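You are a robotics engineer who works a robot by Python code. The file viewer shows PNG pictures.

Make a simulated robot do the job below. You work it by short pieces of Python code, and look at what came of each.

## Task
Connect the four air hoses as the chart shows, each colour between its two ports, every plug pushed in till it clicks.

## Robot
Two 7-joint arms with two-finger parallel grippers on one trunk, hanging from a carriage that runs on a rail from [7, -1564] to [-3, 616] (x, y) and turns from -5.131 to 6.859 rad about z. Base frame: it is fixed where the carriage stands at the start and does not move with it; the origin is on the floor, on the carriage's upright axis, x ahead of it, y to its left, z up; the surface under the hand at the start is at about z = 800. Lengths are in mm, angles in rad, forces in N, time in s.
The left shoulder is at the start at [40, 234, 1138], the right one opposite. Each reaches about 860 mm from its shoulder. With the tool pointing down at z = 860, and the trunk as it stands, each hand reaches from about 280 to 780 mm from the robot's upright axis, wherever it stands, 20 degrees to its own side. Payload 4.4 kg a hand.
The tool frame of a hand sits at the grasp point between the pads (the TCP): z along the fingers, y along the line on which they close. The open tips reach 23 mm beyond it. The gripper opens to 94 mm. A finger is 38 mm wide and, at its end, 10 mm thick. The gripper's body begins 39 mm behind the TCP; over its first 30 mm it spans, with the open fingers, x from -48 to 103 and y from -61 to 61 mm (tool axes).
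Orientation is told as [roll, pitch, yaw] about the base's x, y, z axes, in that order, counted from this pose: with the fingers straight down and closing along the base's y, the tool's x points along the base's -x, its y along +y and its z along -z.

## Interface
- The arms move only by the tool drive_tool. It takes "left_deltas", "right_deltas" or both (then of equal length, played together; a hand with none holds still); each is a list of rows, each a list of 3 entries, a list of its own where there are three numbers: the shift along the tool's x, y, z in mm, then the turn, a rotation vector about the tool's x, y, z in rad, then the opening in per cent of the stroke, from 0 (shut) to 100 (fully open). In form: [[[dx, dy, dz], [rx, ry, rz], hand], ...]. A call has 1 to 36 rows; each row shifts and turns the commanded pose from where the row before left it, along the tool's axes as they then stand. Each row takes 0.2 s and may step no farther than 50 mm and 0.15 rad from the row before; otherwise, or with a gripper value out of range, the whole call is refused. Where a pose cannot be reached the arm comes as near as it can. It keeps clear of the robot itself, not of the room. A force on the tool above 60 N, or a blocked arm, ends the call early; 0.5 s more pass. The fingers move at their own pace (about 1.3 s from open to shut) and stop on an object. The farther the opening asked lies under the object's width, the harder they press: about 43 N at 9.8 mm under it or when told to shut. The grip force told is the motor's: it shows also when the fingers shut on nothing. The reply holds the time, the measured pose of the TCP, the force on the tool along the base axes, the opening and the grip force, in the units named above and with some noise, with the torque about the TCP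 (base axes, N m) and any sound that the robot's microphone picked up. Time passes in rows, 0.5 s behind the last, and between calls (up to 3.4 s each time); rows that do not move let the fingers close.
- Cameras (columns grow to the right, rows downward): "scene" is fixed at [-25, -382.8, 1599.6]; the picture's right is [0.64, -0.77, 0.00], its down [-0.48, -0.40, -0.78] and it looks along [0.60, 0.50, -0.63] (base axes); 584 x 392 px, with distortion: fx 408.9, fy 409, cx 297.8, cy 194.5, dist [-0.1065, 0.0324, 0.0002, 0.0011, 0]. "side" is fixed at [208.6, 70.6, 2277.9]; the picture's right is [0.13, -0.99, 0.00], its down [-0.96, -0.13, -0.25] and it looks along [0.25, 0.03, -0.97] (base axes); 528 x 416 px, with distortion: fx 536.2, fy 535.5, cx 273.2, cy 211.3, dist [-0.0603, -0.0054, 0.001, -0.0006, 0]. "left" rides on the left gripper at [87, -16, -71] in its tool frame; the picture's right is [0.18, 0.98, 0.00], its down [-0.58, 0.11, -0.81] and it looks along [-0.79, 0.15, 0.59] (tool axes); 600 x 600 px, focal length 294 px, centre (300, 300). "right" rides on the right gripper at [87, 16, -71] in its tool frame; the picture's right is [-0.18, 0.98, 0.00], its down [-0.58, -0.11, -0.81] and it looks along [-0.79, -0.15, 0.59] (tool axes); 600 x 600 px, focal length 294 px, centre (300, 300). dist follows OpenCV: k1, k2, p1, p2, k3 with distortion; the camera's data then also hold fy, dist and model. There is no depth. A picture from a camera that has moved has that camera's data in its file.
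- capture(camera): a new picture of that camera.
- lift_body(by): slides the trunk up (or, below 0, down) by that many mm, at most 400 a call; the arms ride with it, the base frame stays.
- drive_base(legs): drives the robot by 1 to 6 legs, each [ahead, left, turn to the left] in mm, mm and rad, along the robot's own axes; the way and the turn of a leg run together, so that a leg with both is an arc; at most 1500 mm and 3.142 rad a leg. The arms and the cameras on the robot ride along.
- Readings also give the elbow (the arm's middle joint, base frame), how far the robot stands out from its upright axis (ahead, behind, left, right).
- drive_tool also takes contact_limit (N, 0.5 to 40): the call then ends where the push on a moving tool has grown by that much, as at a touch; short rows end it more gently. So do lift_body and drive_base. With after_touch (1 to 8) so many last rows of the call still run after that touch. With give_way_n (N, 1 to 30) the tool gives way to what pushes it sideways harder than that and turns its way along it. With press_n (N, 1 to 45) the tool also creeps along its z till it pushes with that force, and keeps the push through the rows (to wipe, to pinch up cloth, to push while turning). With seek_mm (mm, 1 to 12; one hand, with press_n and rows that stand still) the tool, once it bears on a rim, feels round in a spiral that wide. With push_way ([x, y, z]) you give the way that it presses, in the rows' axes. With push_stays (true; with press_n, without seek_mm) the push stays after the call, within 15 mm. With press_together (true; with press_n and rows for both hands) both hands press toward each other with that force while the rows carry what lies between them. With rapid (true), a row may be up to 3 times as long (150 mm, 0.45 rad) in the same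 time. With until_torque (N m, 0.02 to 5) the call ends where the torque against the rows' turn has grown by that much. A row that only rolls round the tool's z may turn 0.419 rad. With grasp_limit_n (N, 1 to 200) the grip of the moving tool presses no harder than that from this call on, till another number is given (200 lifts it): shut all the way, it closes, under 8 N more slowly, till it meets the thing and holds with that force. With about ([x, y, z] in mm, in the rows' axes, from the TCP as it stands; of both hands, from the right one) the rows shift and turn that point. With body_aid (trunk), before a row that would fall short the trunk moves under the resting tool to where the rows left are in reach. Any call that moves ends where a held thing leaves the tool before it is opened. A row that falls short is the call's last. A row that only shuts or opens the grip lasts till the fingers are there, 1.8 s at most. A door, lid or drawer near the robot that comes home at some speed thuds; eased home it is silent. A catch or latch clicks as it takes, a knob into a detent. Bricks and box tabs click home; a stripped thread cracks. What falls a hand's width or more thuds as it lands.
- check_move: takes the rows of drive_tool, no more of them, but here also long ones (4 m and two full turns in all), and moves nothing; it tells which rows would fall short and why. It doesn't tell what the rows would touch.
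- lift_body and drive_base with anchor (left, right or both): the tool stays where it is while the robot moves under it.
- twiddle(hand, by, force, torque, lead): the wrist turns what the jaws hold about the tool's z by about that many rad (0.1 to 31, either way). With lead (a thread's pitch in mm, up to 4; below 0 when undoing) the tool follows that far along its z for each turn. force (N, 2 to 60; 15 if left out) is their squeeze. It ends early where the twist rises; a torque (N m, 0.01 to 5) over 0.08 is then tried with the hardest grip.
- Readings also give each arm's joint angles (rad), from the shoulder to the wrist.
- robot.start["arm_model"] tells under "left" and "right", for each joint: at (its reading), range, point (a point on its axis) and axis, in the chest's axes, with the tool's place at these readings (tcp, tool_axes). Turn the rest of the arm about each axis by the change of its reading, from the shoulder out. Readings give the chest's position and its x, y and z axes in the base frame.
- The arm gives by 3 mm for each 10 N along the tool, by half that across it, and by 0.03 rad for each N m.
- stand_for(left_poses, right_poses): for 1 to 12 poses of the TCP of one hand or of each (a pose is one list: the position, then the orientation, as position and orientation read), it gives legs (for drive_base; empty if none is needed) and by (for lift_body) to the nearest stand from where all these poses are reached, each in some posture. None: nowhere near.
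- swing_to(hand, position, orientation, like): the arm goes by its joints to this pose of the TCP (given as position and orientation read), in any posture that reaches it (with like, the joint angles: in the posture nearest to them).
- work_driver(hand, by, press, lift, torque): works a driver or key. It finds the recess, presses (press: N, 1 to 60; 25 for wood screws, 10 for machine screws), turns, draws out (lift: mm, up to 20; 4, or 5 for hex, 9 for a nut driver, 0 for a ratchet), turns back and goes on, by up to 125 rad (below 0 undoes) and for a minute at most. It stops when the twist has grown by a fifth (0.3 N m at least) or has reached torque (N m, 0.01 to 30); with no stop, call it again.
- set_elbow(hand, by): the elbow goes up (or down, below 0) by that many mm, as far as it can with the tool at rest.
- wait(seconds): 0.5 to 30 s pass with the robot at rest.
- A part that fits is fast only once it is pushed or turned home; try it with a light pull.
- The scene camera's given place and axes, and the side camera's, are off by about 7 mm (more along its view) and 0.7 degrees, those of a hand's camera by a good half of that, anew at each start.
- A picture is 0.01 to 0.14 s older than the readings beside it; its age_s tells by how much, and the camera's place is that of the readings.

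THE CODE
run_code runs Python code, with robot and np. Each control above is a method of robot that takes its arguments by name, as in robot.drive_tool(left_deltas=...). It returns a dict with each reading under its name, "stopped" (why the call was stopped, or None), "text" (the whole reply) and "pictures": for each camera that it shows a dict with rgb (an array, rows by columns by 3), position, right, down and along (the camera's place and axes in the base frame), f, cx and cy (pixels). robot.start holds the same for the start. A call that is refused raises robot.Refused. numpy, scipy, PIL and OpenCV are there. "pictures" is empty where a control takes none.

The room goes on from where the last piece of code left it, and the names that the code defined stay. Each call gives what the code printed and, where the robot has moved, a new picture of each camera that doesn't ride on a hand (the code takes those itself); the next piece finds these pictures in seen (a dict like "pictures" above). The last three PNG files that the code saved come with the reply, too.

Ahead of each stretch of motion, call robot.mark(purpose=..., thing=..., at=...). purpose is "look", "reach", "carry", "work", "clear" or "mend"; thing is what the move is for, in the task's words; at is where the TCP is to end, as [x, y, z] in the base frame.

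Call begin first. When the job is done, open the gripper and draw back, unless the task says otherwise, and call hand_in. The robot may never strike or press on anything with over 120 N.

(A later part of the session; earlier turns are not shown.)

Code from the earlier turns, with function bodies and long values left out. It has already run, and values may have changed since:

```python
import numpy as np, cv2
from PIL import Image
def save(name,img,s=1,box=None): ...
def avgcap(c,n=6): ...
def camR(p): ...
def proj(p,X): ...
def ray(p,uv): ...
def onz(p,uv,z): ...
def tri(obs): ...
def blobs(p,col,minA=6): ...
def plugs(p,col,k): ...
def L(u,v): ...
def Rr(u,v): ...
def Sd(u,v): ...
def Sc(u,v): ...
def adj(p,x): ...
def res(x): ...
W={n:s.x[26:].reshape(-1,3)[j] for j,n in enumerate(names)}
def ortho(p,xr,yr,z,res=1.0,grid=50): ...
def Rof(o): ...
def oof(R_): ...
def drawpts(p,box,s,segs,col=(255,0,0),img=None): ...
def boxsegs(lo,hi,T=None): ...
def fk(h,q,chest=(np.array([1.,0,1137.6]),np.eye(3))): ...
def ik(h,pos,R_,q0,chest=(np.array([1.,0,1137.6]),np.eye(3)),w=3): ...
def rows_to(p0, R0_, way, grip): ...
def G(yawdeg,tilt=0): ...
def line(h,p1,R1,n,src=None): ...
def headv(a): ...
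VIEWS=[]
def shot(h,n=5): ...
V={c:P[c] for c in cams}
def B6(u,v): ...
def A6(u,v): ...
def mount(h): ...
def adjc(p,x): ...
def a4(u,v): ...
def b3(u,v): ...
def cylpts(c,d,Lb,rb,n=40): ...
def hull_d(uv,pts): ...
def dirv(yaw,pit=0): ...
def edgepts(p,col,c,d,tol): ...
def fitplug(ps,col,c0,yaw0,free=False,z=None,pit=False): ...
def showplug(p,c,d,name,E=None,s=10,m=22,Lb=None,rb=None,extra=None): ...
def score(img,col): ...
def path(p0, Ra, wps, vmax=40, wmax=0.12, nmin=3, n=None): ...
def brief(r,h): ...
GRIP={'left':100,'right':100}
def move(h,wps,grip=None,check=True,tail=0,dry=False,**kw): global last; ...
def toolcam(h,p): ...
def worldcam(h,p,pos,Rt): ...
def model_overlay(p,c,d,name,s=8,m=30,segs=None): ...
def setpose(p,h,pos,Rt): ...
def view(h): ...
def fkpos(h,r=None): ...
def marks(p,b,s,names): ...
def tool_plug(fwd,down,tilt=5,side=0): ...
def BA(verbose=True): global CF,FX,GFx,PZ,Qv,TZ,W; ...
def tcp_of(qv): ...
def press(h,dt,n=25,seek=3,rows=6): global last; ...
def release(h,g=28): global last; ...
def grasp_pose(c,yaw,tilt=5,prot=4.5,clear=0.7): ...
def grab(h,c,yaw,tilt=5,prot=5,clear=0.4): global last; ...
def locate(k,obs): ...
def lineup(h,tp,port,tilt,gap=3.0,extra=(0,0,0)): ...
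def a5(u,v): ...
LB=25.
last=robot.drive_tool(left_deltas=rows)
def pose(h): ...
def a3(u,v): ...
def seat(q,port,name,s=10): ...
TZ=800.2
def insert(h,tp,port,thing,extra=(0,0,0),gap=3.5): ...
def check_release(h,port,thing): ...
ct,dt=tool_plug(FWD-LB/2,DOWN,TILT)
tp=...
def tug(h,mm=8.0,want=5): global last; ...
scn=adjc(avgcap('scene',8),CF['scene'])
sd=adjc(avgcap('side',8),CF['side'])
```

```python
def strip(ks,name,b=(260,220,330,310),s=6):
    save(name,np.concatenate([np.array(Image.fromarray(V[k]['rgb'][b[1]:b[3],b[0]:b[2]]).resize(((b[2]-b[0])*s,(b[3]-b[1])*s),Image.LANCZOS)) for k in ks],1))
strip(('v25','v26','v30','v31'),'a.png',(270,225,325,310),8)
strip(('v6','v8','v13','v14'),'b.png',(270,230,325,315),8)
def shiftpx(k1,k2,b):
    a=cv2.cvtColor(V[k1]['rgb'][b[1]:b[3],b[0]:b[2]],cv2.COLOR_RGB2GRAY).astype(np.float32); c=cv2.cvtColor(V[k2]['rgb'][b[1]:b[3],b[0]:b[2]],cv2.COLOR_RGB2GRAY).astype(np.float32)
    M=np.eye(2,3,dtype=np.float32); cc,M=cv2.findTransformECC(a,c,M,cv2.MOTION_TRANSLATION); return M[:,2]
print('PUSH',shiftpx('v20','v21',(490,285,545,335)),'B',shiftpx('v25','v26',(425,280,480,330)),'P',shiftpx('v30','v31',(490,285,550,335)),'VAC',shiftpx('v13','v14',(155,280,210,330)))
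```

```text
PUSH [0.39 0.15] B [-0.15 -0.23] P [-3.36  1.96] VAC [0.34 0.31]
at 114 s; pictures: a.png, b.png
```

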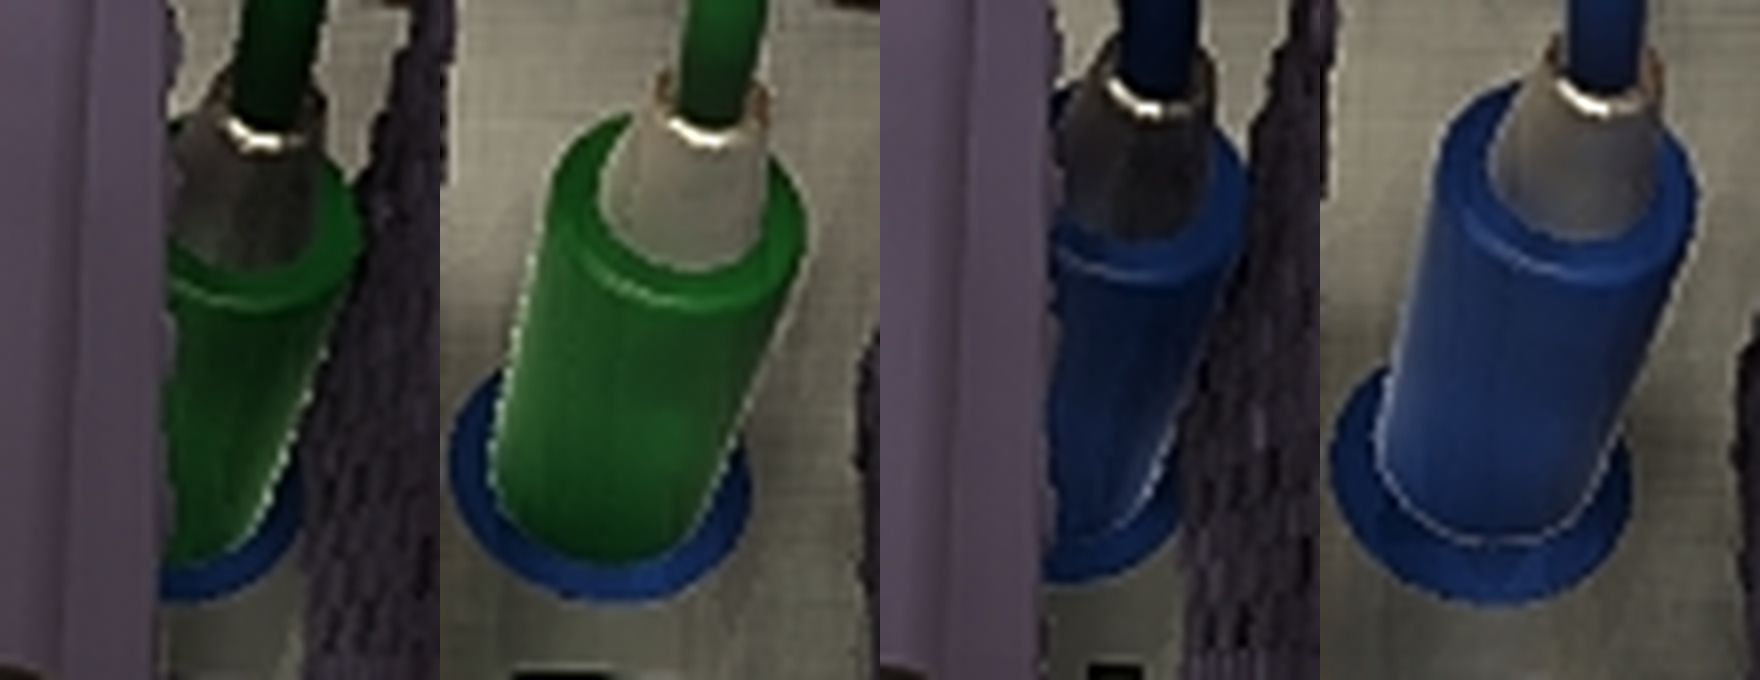

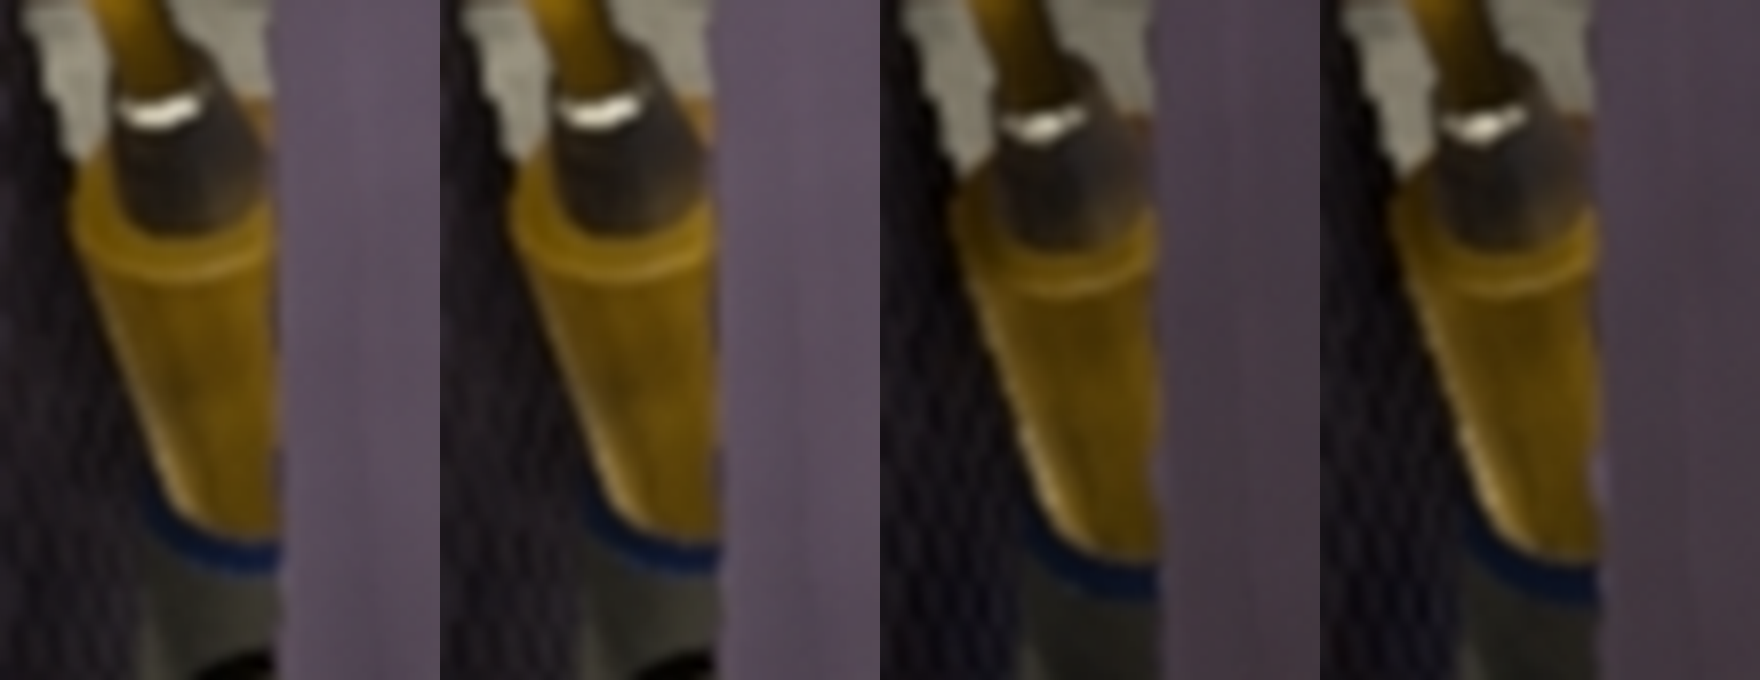

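```python
robot.mark(purpose='mend',thing='blue plug in P, drawn out 2 mm by the check pull',at=(pose('left')[0]+[2.5,0,0]).tolist())
last=robot.drive_tool(left_deltas=[[[0,0,0],[0,0,0],0]]); GRIP['left']=0; brief(last,'left')
last=robot.drive_tool(left_deltas=[[[0,0,0],[0,0,0],0]]*10,press_n=24,push_way=[float(v) for v in dt]); brief(last,'left')
q=view('left'); k='v%d'%(len(VIEWS)-1)
print(shiftpx('v30',k,(490,285,550,335)))
strip(('v30','v31',k),'a.png',(270,225,325,310),8)
```

```text
t 114.8 stopped None pos [688.4, 450.6, 863.6] ori [ 0.   -6.53 -0.06] F [0.6, 0.0, -0.1] T [0.0, 0.0, 0.01] w 12.3 42.6 q [1.395, 0.674, -1.573, 0.747, 1.552, -1.279, 0.073]
  > left joints allow a turn about the tool's z of: [2.967, -2.793]
t 117.0 stopped None pos [691.1, 451.2, 863.7] ori [-0.11 -6.59 -0.17] F [-24.4, -2.8, 9.6] T [-0.02, -0.34, -0.04] w 12.3 43.5 q [1.396, 0.641, -1.562, 0.682, 1.555, -1.283, 0.038]
  > left joints allow a turn about the tool's z of: [2.967, -2.967]
view 32
[0.59 0.33]
at 117 s; pictures: scene, side, a.png
```

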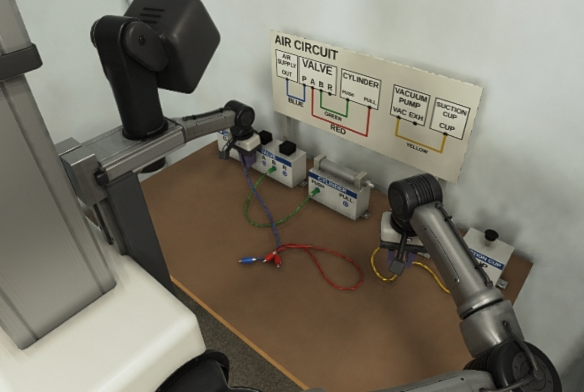

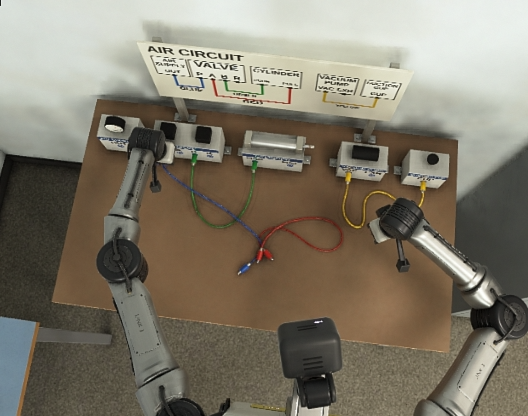

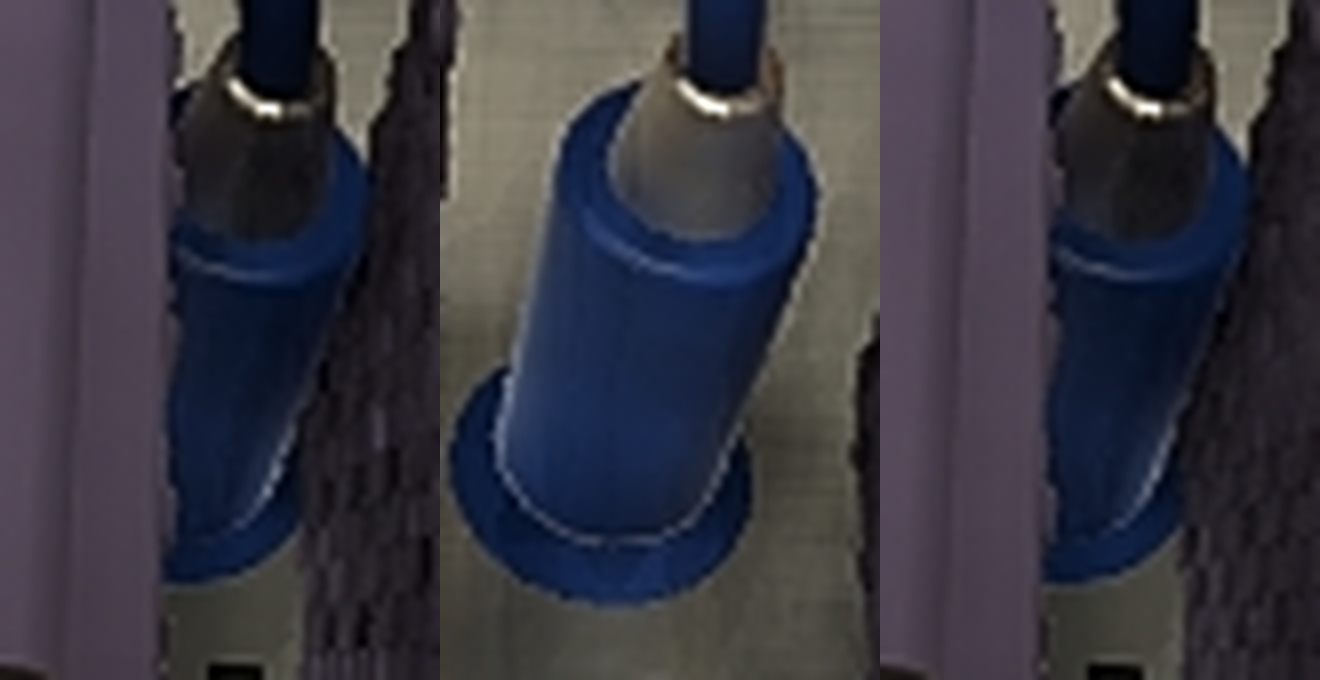

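```python
last=robot.wait(seconds=0.5); brief(last,'left')
def pull(h,dx,dz,lim,n=6):
    global last
    p0,Ra=pose(h)
    rows=rows_to(p0,Ra,[(p0+np.array([dx,0,dz])*(k+1)/n,Ra) for k in range(n)],0)
    last=robot.drive_tool(**{h+'_deltas':rows},contact_limit=float(lim)); brief(last,h)
    q=view(h); return 'v%d'%(len(VIEWS)-1)
F=last['left_wrist_force'][0]
robot.mark(purpose='work',thing='blue plug in P, light pull to check it',at=(pose('left')[0]-[1,0,0]).tolist())
k=pull('left',-(max(0,-F)+6)/3.2,-0.8,max(0,-F)+6)
print(shiftpx('v32',k,(490,285,550,335)))
strip(('v32',k),'a.png',(270,225,325,310),8)
```

```text
t 117.6 stopped None pos [691.1, 451.2, 863.7] ori [-0.11 -6.59 -0.17] F [-24.9, -3.4, 8.8] T [-0.06, -0.3, -0.04] w 12.3 43.0 q [1.396, 0.641, -1.562, 0.682, 1.555, -1.283, 0.038]
t 119.1 stopped None pos [691.0, 451.1, 863.6] ori [ 0.   -6.88 -0.06] F [4.2, 1.0, 0.0] T [0.03, -0.08, 0.02] w 12.3 43.0 q [1.389, 0.668, -1.562, 0.738, 1.543, -1.278, 0.072]
  > left joints allow a turn about the tool's z of: [2.967, -2.793]
view 33
[-0.61 -0.43]
at 119 s; pictures: scene, side, a.png
```

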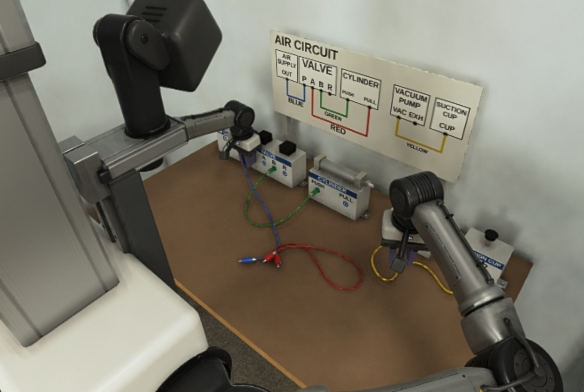

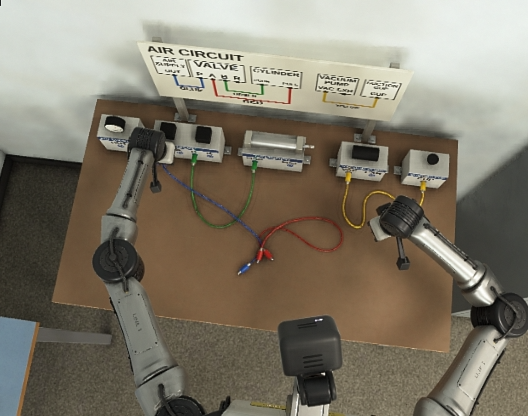

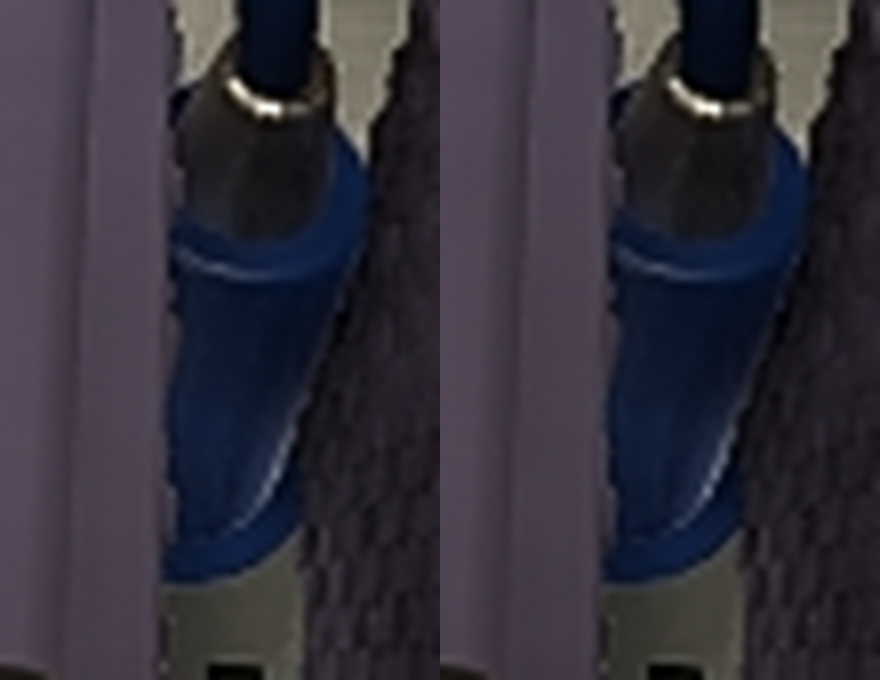

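```python
robot.mark(purpose='mend',thing='blue plug, drawn clear of P to be pushed in anew',at=(pose('left')[0]-[14,0,0]).tolist())
k=pull('left',-13,-0.8,10,n=12)
print(pose('left')[0])
strip(('v33',k),'a.png',(265,225,330,325),8)
save('b.png',marks(Qv[k],(0,150,600,370),3,list(W)))
```

```text
t 121.8 stopped None pos [675.0, 450.7, 861.9] ori [-0.06 -6.59 -0.17] F [0.5, 0.4, 0.0] T [0.05, 0.0, 0.0] w 12.3 43.4 q [1.386, 0.728, -1.564, 0.853, 1.529, -1.279, 0.127]
  > left joints allow a turn about the tool's z of: [3.142, -2.793]
  > heard: pop
view 34
[674.92 450.74 862.3 ]
at 122 s; pictures: scene, side, a.png, b.png
```

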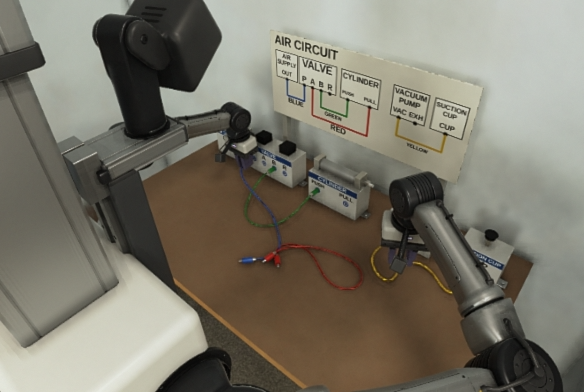

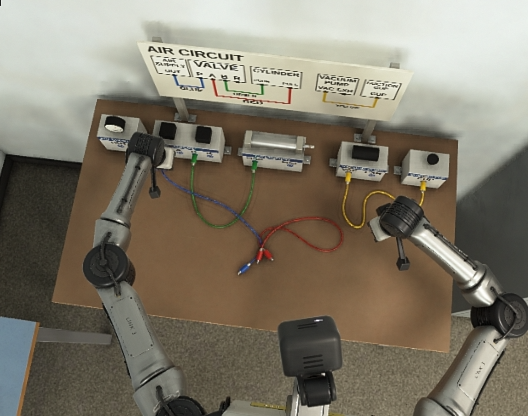

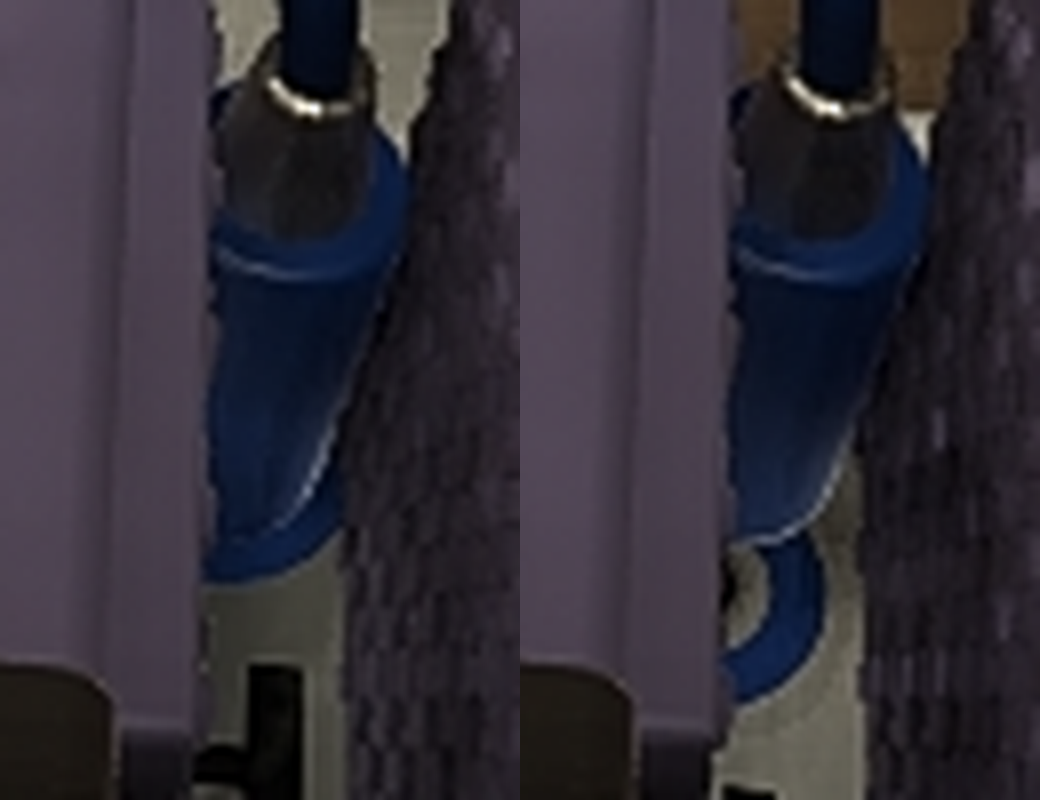

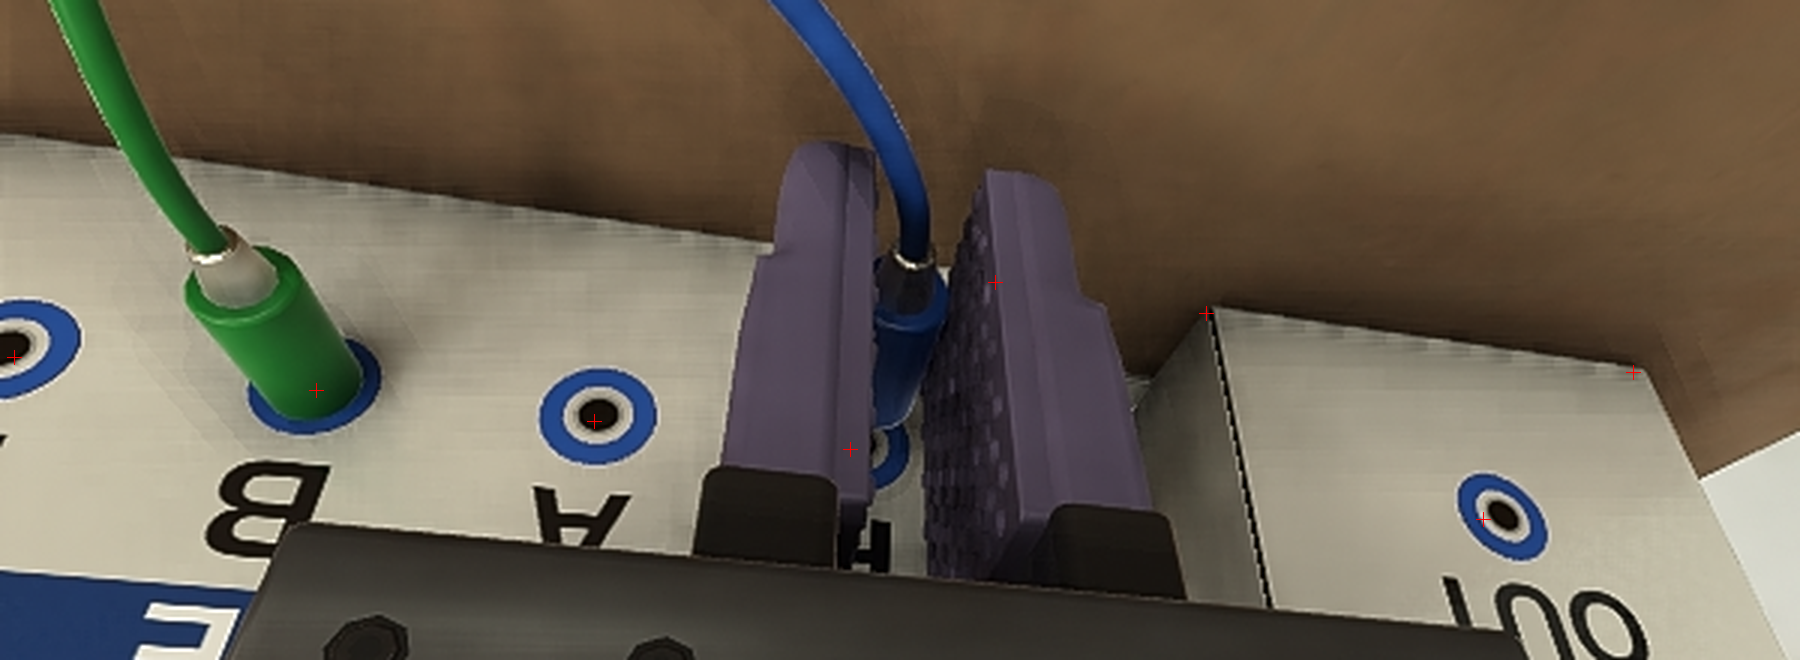

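```python
robot.mark(purpose='work',thing='blue plug, pushed into P till it clicks',at=[691.,451.,863.])
press('left',dt,n=25,seek=4)
q=view('left'); k='v%d'%(len(VIEWS)-1); print(shiftpx('v32',k,(490,285,550,335)))
strip(('v32',k),'a.png',(270,225,325,310),8)
```

```text
t 127.0 stopped stopped in row 6 (left hand): it sank and bears again, or is held from two sides; the commanded pose is now the measured one pos [690.7, 449.5, 862.7] ori [-0.34 -6.42 -0.29] F [-12.4, 0.2, 0.5] T [-0.04, -0.21, 0.05] w 12.3 42.6 q [1.384, 0.649, -1.536, 0.693, 1.539, -1.292, 0.038]
  > left joints allow a turn about the tool's z of: [2.967, -2.967]
  > the left tool went since the first touch: [6.2, 0.3, 0.0]
  > heard: snap
  > stopped in row 6 (left hand): it sank and bears again, or is held from two sides; the commanded pose is now the measured one
view 35
[1.29 1.32]
at 127 s; pictures: scene, side, a.png
```

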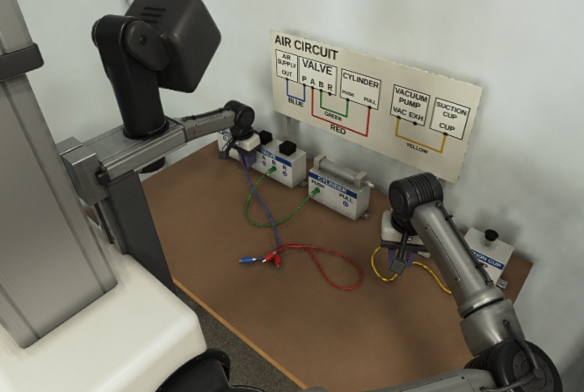

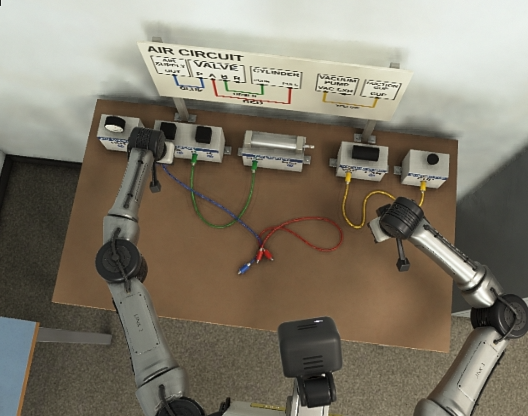

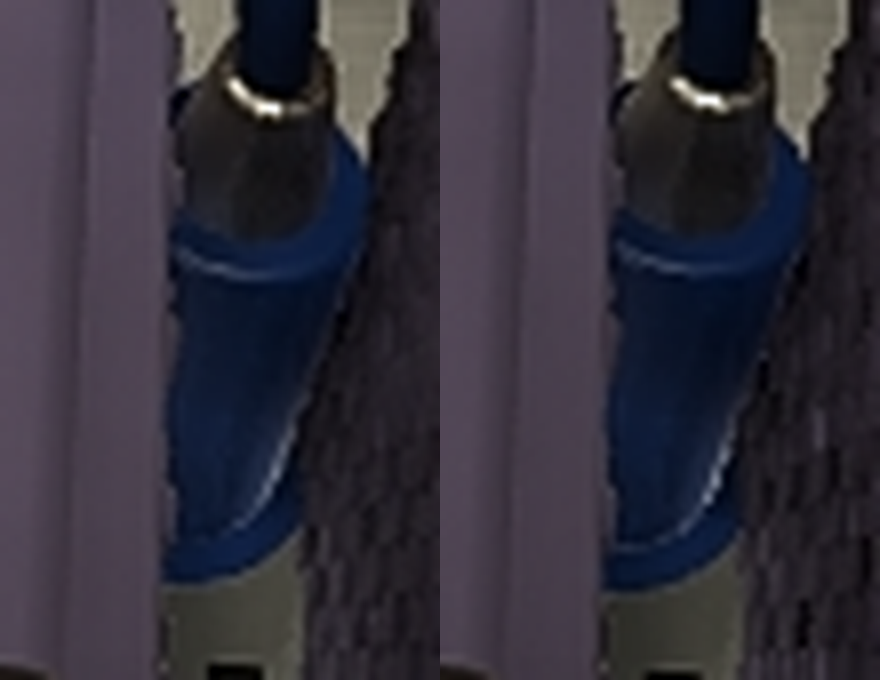

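```python
def check_release(h,port,thing,stiff=3.0,box=(490,285,550,335)):
    k0='v%d'%(len(VIEWS)-1)
    robot.mark(purpose='work',thing=thing+' in '+port+', light pull to check it',at=(pose(h)[0]-[1,0,0]).tolist())
    F=max(0,-last[h+'_wrist_force'][0])
    k=pull(h,-(F+4)/stiff,-1.0,F+4.5,n=5)
    sh=shiftpx(k0,k,box); F=last[h+'_wrist_force'][0]; print('picture shift',sh)
    ok=F>2 and np.abs(sh).max()<1.3
    if ok:
        robot.mark(purpose='clear',thing=thing+' in '+port,at=(pose(h)[0]+[-18,0,40]).tolist())
        release(h,28); view(h); k='v%d'%(len(VIEWS)-1)
    strip(('v26',k0,k),'ov.png',(260,220,335,315),7); return ok
print(check_release('left','P','blue plug'))
scn=adjc(avgcap('scene',8),CF['scene']); sd=adjc(avgcap('side',8),CF['side'])
save('a.png',ortho(sd,(380,600),(-130,240),806,0.22))
cb,yb,x,E=fitplug([sd,scn],'blue',np.array([418,179,807.]),138,z=TZ+7)
ql=np.array(last['left_joint angles'])
s0=np.array([625,440,960.]); qs,e,el=ik('left',s0,G(0,5),ql); print(qs,e,el)
gp,gR=grasp_pose(cb,yb,5,6,0); hov=gp+[0,0,85]
qf=np.array([1.4,0.7,-1.6,1.9,1.3-np.pi,1.55,0.6])
qg,e,el=ik('left',hov,gR,qf); print(hov,qg,e,el); print(ik('left',gp,gR,qg))
for t in np.linspace(0,1,11):
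    p,Rq,pts=fk('left',qs+(qg-qs)*t); print(round(t,1),p,Rq[:,2],p+Rq@[87,-16,-71],pts[5])
for by in (250,300,350):
    ch=(np.array([1.,by,1137.6]),np.eye(3))
    print(by,ik('left',np.array([693,578,862.]),G(0,5),np.array([1.4,.6,-1.6,1,-1.65,1.3,-2.7]),ch), ik('left',np.array([693,405,862.]),G(0,5),np.array([1.4,.4,-1.6,1,-1.65,1.3,-2.5]),ch)[0])
print(onz(sd,(39,322),800),onz(sd,(39,322),900))
```

```text
t 128.3 stopped None pos [690.7, 449.5, 862.7] ori [-0.34 -6.42 -0.29] F [3.4, 1.0, -0.1] T [0.03, 0.03, 0.08] w 12.3 42.7 q [1.381, 0.661, -1.536, 0.719, 1.536, -1.292, 0.052]
  > left joints allow a turn about the tool's z of: [2.967, -2.967]
view 36
picture shift [-0.15 -0.06]
t 129.2 stopped None pos [688.1, 450.7, 864.1] ori [-0.34 -6.42 -0.29] F [0.8, -0.3, 1.2] T [0.0, 0.03, 0.0] w 26.2 0.0 q [1.382, 0.665, -1.536, 0.728, 1.534, -1.292, 0.056]
  > left joints allow a turn about the tool's z of: [2.967, -2.967]
view 37
True
blue c [418.09 178.36 807.2 ] yaw 136.1 L,r [24.99  6.76] pit -0.0 rms 0.36440317654631743
[ 1.52  0.92 -1.53  1.24  1.51 -1.48  0.32] 0.04457468990817816 [ 292.33  513.43 1125.92]
[428.5  168.36 909.77] [ 1.41  0.75 -1.58  2.08 -1.68  1.6   0.57] 0.007834081675112632 [ 332.15  467.15 1090.48]
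(array([ 1.28,  0.73, -1.66,  2.  , -1.85,  1.48,  0.54]), np.float64(0.009251027929540252), array([ 328.1 ,  459.89, 1048.81]))
0.0 [625.04 440.01 959.99] [ 0.09 -0.   -1.  ] [ 532.18  424.02 1023.15] [ 611.    440.16 1121.38]
0.1 [681.73 425.04 972.39] [ 0.47  0.13 -0.88] [570.59 415.82 993.06] [ 606.45  404.18 1114.31]
0.2 [ 724.46  382.78 1006.34] [ 0.78  0.08 -0.62] [614.39 400.3  985.32] [ 598.6   369.18 1107.41]
0.3 [ 738.44  312.88 1046.33] [ 0.93 -0.14 -0.34] [652.3  367.05 996.23] [ 587.56  335.47 1100.8 ]
0.4 [ 715.43  227.74 1075.04] [ 0.88 -0.47 -0.12] [ 672.47  314.42 1015.82] [ 573.5   303.36 1094.6 ]
0.5 [ 658.53  147.54 1079.74] [ 0.63 -0.78 -0.06] [ 667.87  250.09 1032.2 ] [ 556.62  273.13 1088.91]
0.6 [ 582.27   91.81 1056.91] [ 0.28 -0.95 -0.17] [ 639.82  187.37 1036.36] [ 537.13  245.04 1083.83]
0.7 [ 507.44   71.66 1013.32] [-0.05 -0.91 -0.41] [ 597.76  139.16 1025.66] [ 515.29  219.34 1079.45]
0.8 [452.84  86.04 963.52] [-0.24 -0.68 -0.69] [ 555.15  112.61 1004.68] [ 491.37  196.23 1075.84]
0.9 [427.75 123.52 924.54] [-0.23 -0.32 -0.92] [523.34 107.   983.33] [ 465.68  175.92 1073.06]
1.0 [428.5  168.36 909.76] [-0.06  0.06 -1.  ] [506.52 115.52 972.91] [ 438.54  158.54 1071.15]
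250 (array([ 1.41,  0.57, -1.6 ,  0.92, -1.64,  1.31, -2.78]), np.float64(0.01112247105871179), array([ 367.97,  660.98, 1082.16])) [ 1.42  0.31 -1.63  0.94 -1.68  1.33 -2.5 ]
300 (array([ 1.41,  0.51, -1.61,  0.97, -1.66,  1.32, -2.68]), np.float64(0.005070252602067245), array([ 377.69,  691.51, 1081.76])) [ 1.42  0.21 -1.63  0.88 -1.68  1.34 -2.45]
350 (array([ 1.41,  0.44, -1.62,  0.98, -1.67,  1.32, -2.59]), np.float64(0.006701114052397706), array([ 388.14,  716.46, 1080.95])) [ 1.42  0.09 -1.63  0.77 -1.68  1.34 -2.44]
[201.95 720.13 800.  ] [202.52 676.08 900.  ]
at 129 s; pictures: scene, side, ov.png, a.png
```

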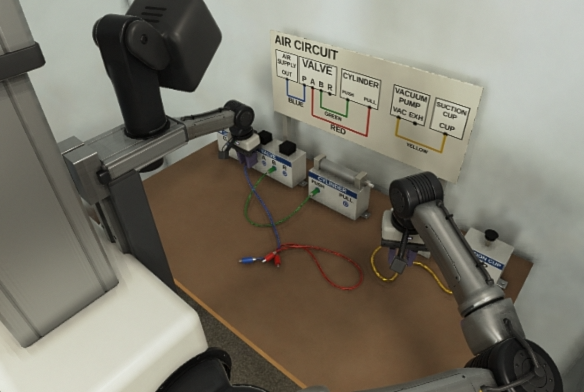

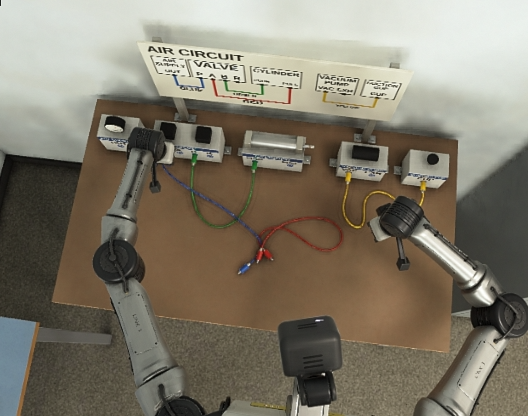

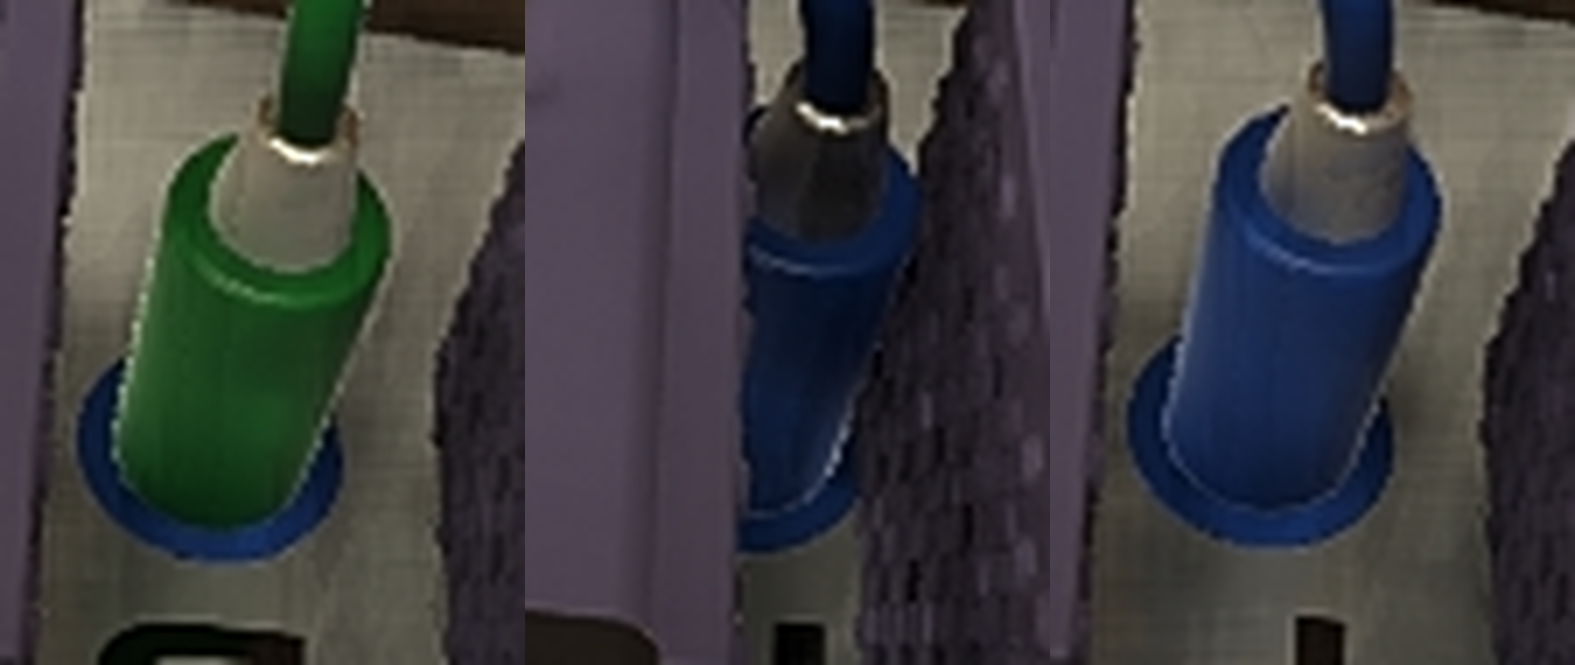

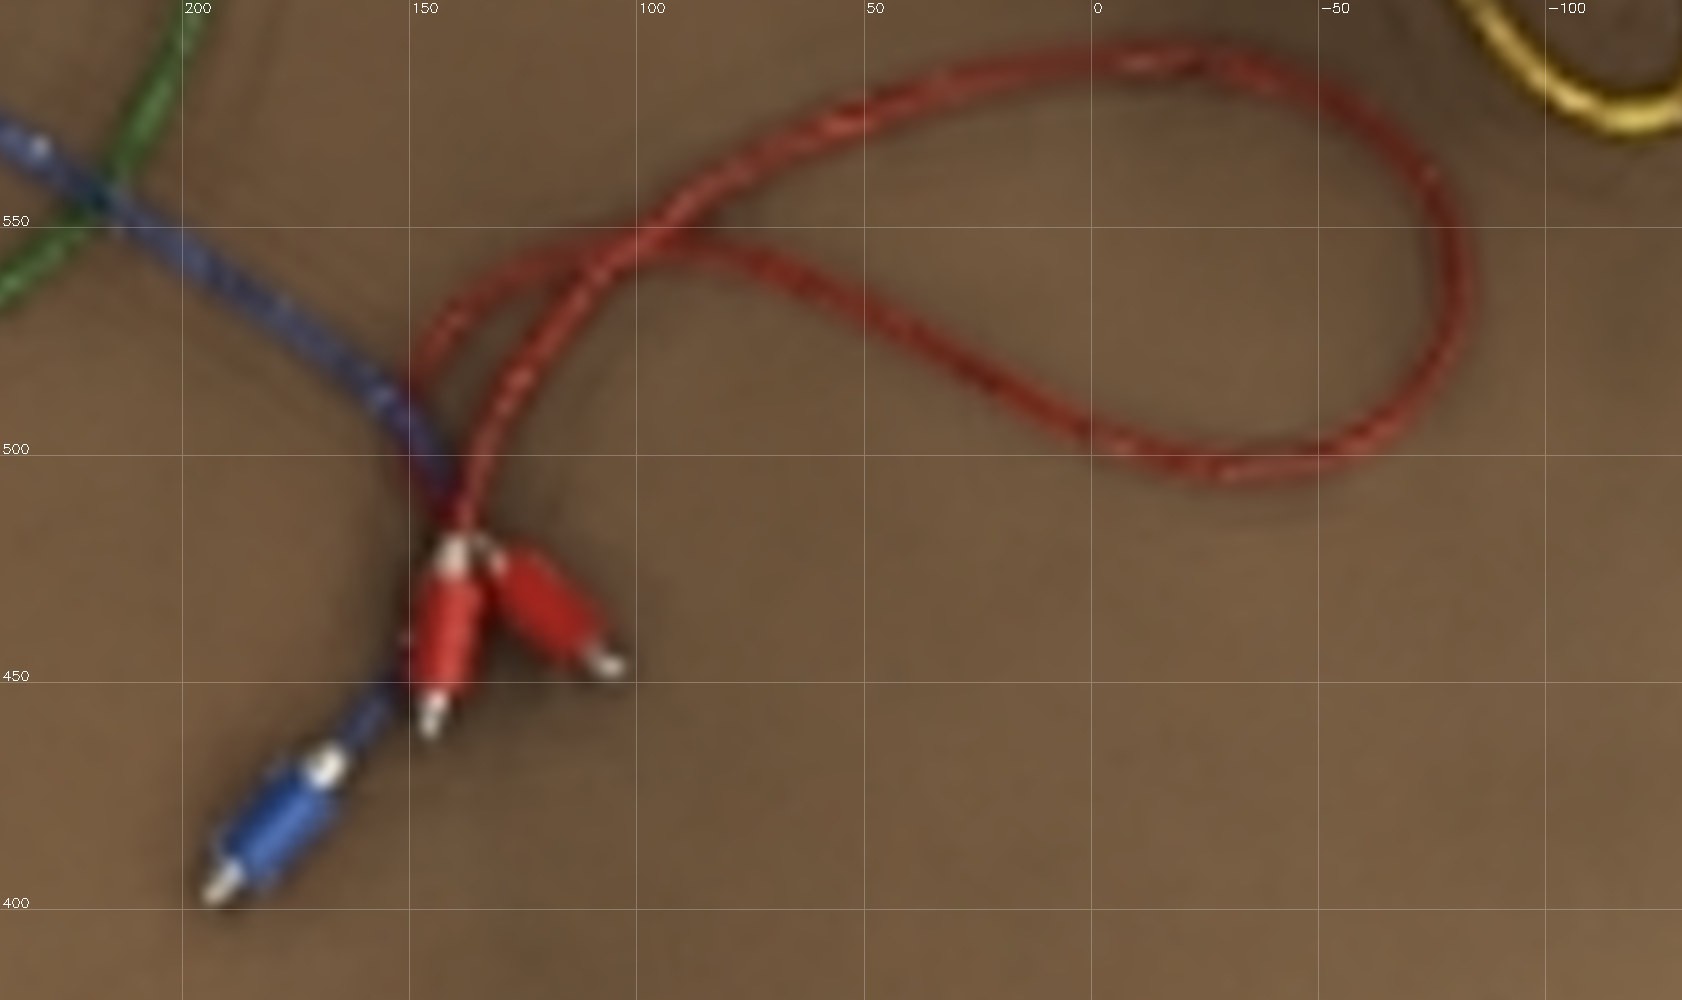

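```python
print('gauge face',tri([(Qv['v0'],np.array((40.5,442.8))),(Qv['side'],np.array(Sd(122,141)))]))
s0=np.array([600,410,960.])
robot.mark(purpose='clear',thing='blue plug in P',at=s0.tolist())
p0,Ra=pose('left')
move('left',[(p0+[-14,0,38],G(0,5)),(s0,G(0,5))],vmax=42)
gp,gR=grasp_pose(cb,137,6,6,0); hov=gp+[0,0,65]
qg,e,el=ik('left',hov,gR,qf)
robot.mark(purpose='reach',thing='blue hose, second plug',at=gp.tolist())
last=robot.swing_to(hand='left',position=hov.tolist(),orientation=oof(gR).tolist(),like=qg.tolist()); brief(last,'left'); print(hov,fkpos('left'))
q=view('left')
c2,yaw2,x,E=fitplug([q],'blue',cb,137,free=True,z=TZ+7)
model_overlay(q,c2,headv(yaw2),'ov.png',s=8); save('a.png',q['rgb'],2)
```

```text
gauge face (array([740.85, 577.08, 927.2 ]), [array([ 0.2, -0. ]), array([ 0. , -0.1])])
t 130.8 stopped None pos [598.0, 410.8, 959.3] ori [-0.34 -5.39 -0.29] F [-0.2, 0.6, 0.6] T [-0.01, 0.0, 0.0] w 26.2 0.2 q [1.518, 0.969, -1.536, 1.419, 1.504, -1.473, 0.447]
  > left joints allow a turn about the tool's z of: [3.316, -2.443]
  aim [600. 410. 960.] [ 0. -5.  0.]
t 136.0 stopped None pos [428.9, 167.1, 891.0] ori [ -0.11  -6.19 136.99] F [-0.3, 0.4, 0.3] T [0.01, -0.01, 0.02] w 26.2 0.1 q [1.382, 0.738, -1.59, 2.054, -1.705, 1.599, 0.572]
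[428.92 168.27 890.06] [428.22 168.53 891.24]
view 38
blue c [416.33 179.57 807.2 ] yaw 138.0 L,r [24.87  6.85] pit -0.0 rms 0.2396631081599357
at 136 s; pictures: scene, side, ov.png, a.png
```

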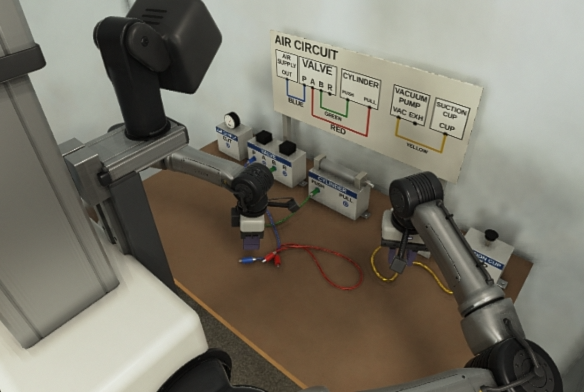

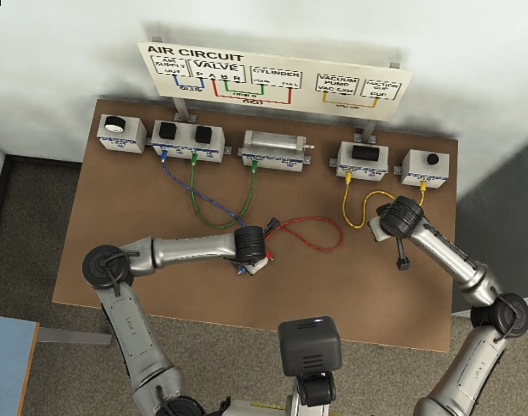

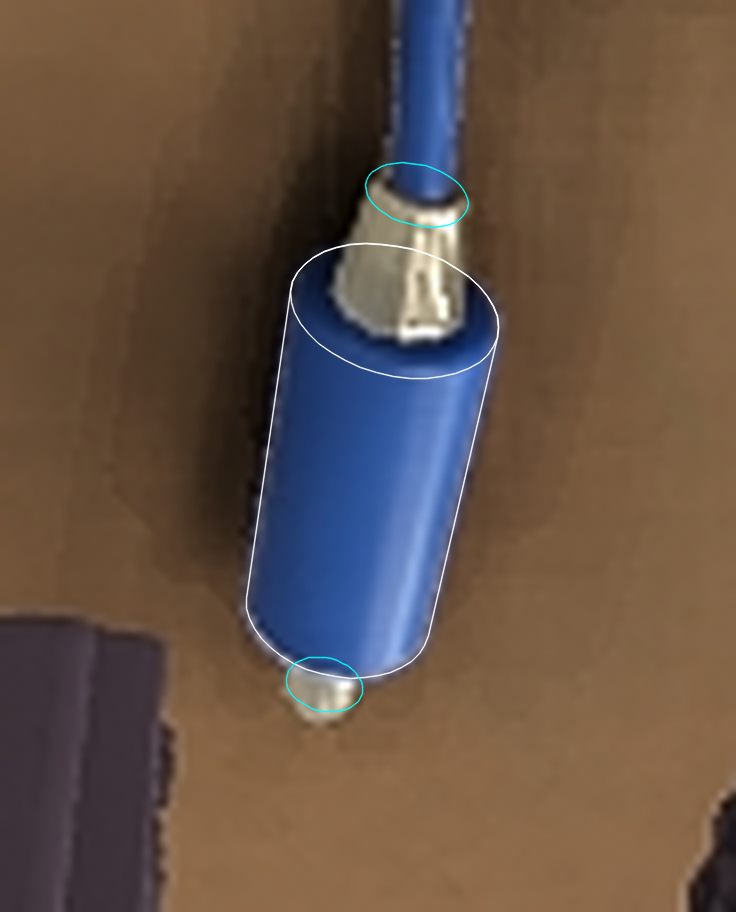

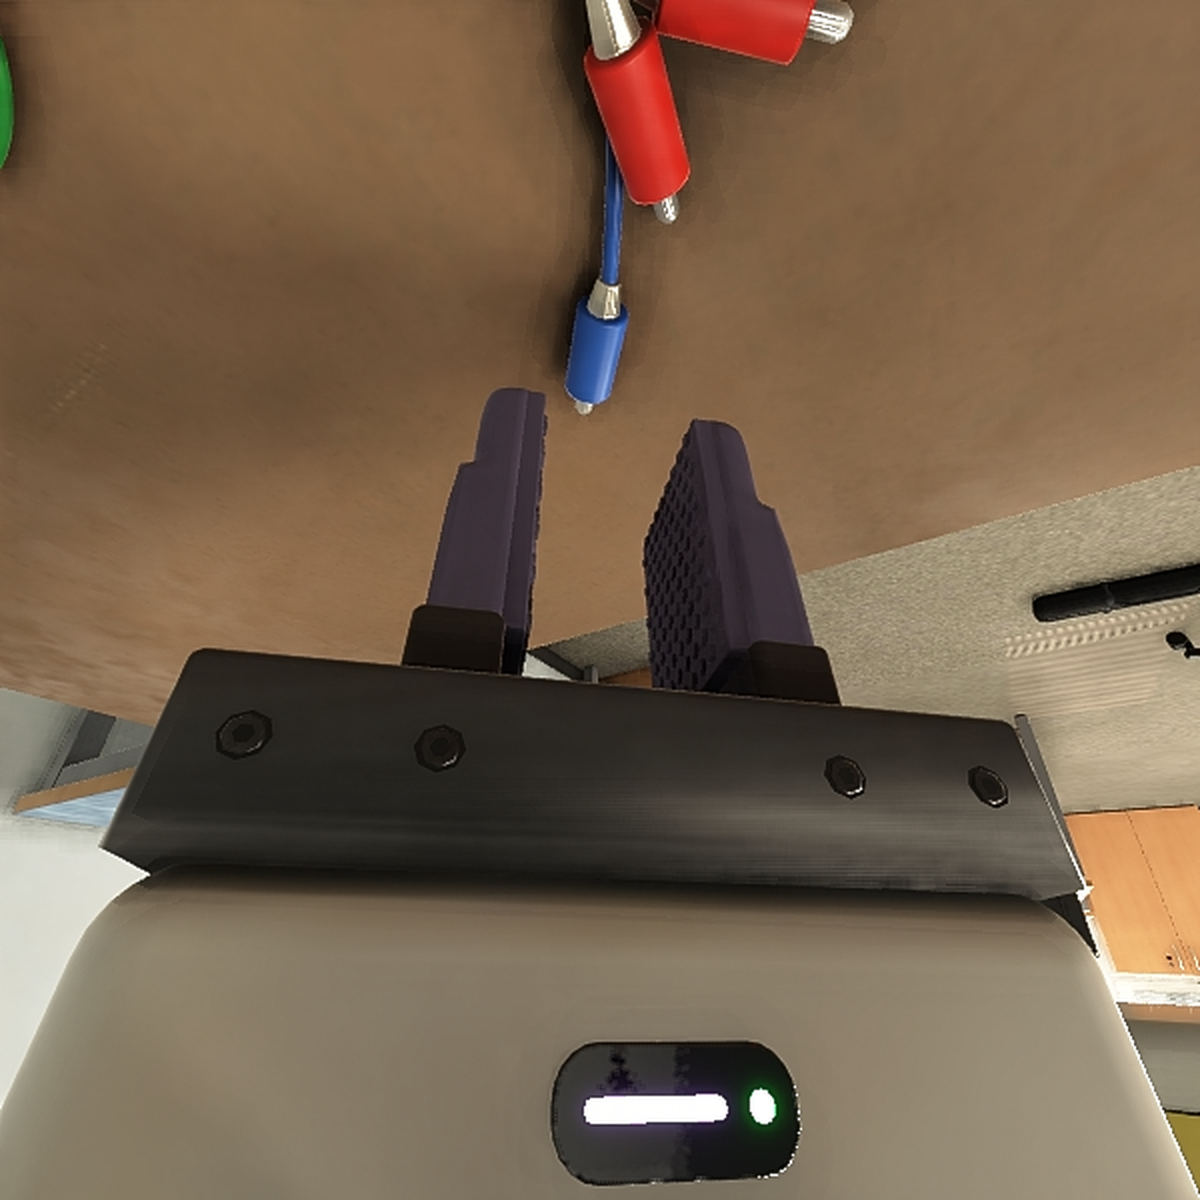

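```python
def grab(h,c,yaw,tilt=5,prot=5,clear=0.4,n=5):
    global last
    gp,gR=grasp_pose(c,yaw,tilt,prot,clear)
    p0,Ra=pose(h); way=path(p0,Ra,[(gp,gR)],n=n)
    rows=rows_to(p0,Ra,way,GRIP[h])+[[[0,0,0],[0,0,0],GRIP[h]],[[0,0,0],[0,0,0],0]]
    t=robot.check_move(**{h+'_deltas':rows})['text']
    if 'every row' not in t: print(t); raise RuntimeError('reach')
    last=robot.drive_tool(**{h+'_deltas':rows}); GRIP[h]=0; brief(last,h); print('  aim',gp,'fk',fkpos(h))
TILT=6.5
c2=c2+np.array([0.5,-0.4,0])
grab('left',c2,yaw2,tilt=TILT,prot=6.5,clear=-0.3,n=7)
q=view('left'); held_view=q
dd=c2-pose('left')[0]; FWD,DOWN=dd@headv(yaw2)+LB/2,-dd[2]; print(FWD,DOWN)
ct,dt=tool_plug(FWD-LB/2,DOWN,TILT)
model_overlay(toolcam('left',q),ct,dt,'ov.png',s=10); save('a.png',q['rgb'],2)
```

```text
t 138.4 stopped None pos [428.5, 167.8, 824.1] ori [  0.    -6.19 137.85] F [-1.0, -0.9, 3.2] T [-0.05, -0.05, 0.0] w 12.3 42.6 q [1.274, 0.721, -1.642, 1.991, -1.829, 1.511, 0.562]
  > left joints allow a turn about the tool's z of: [3.491, -2.443]
  aim [428.34 168.82 824.9 ] fk [428.29 168.63 826.19]
view 39
28.42561595963773 17.94658398977174
at 138 s; pictures: scene, side, ov.png, a.png
```

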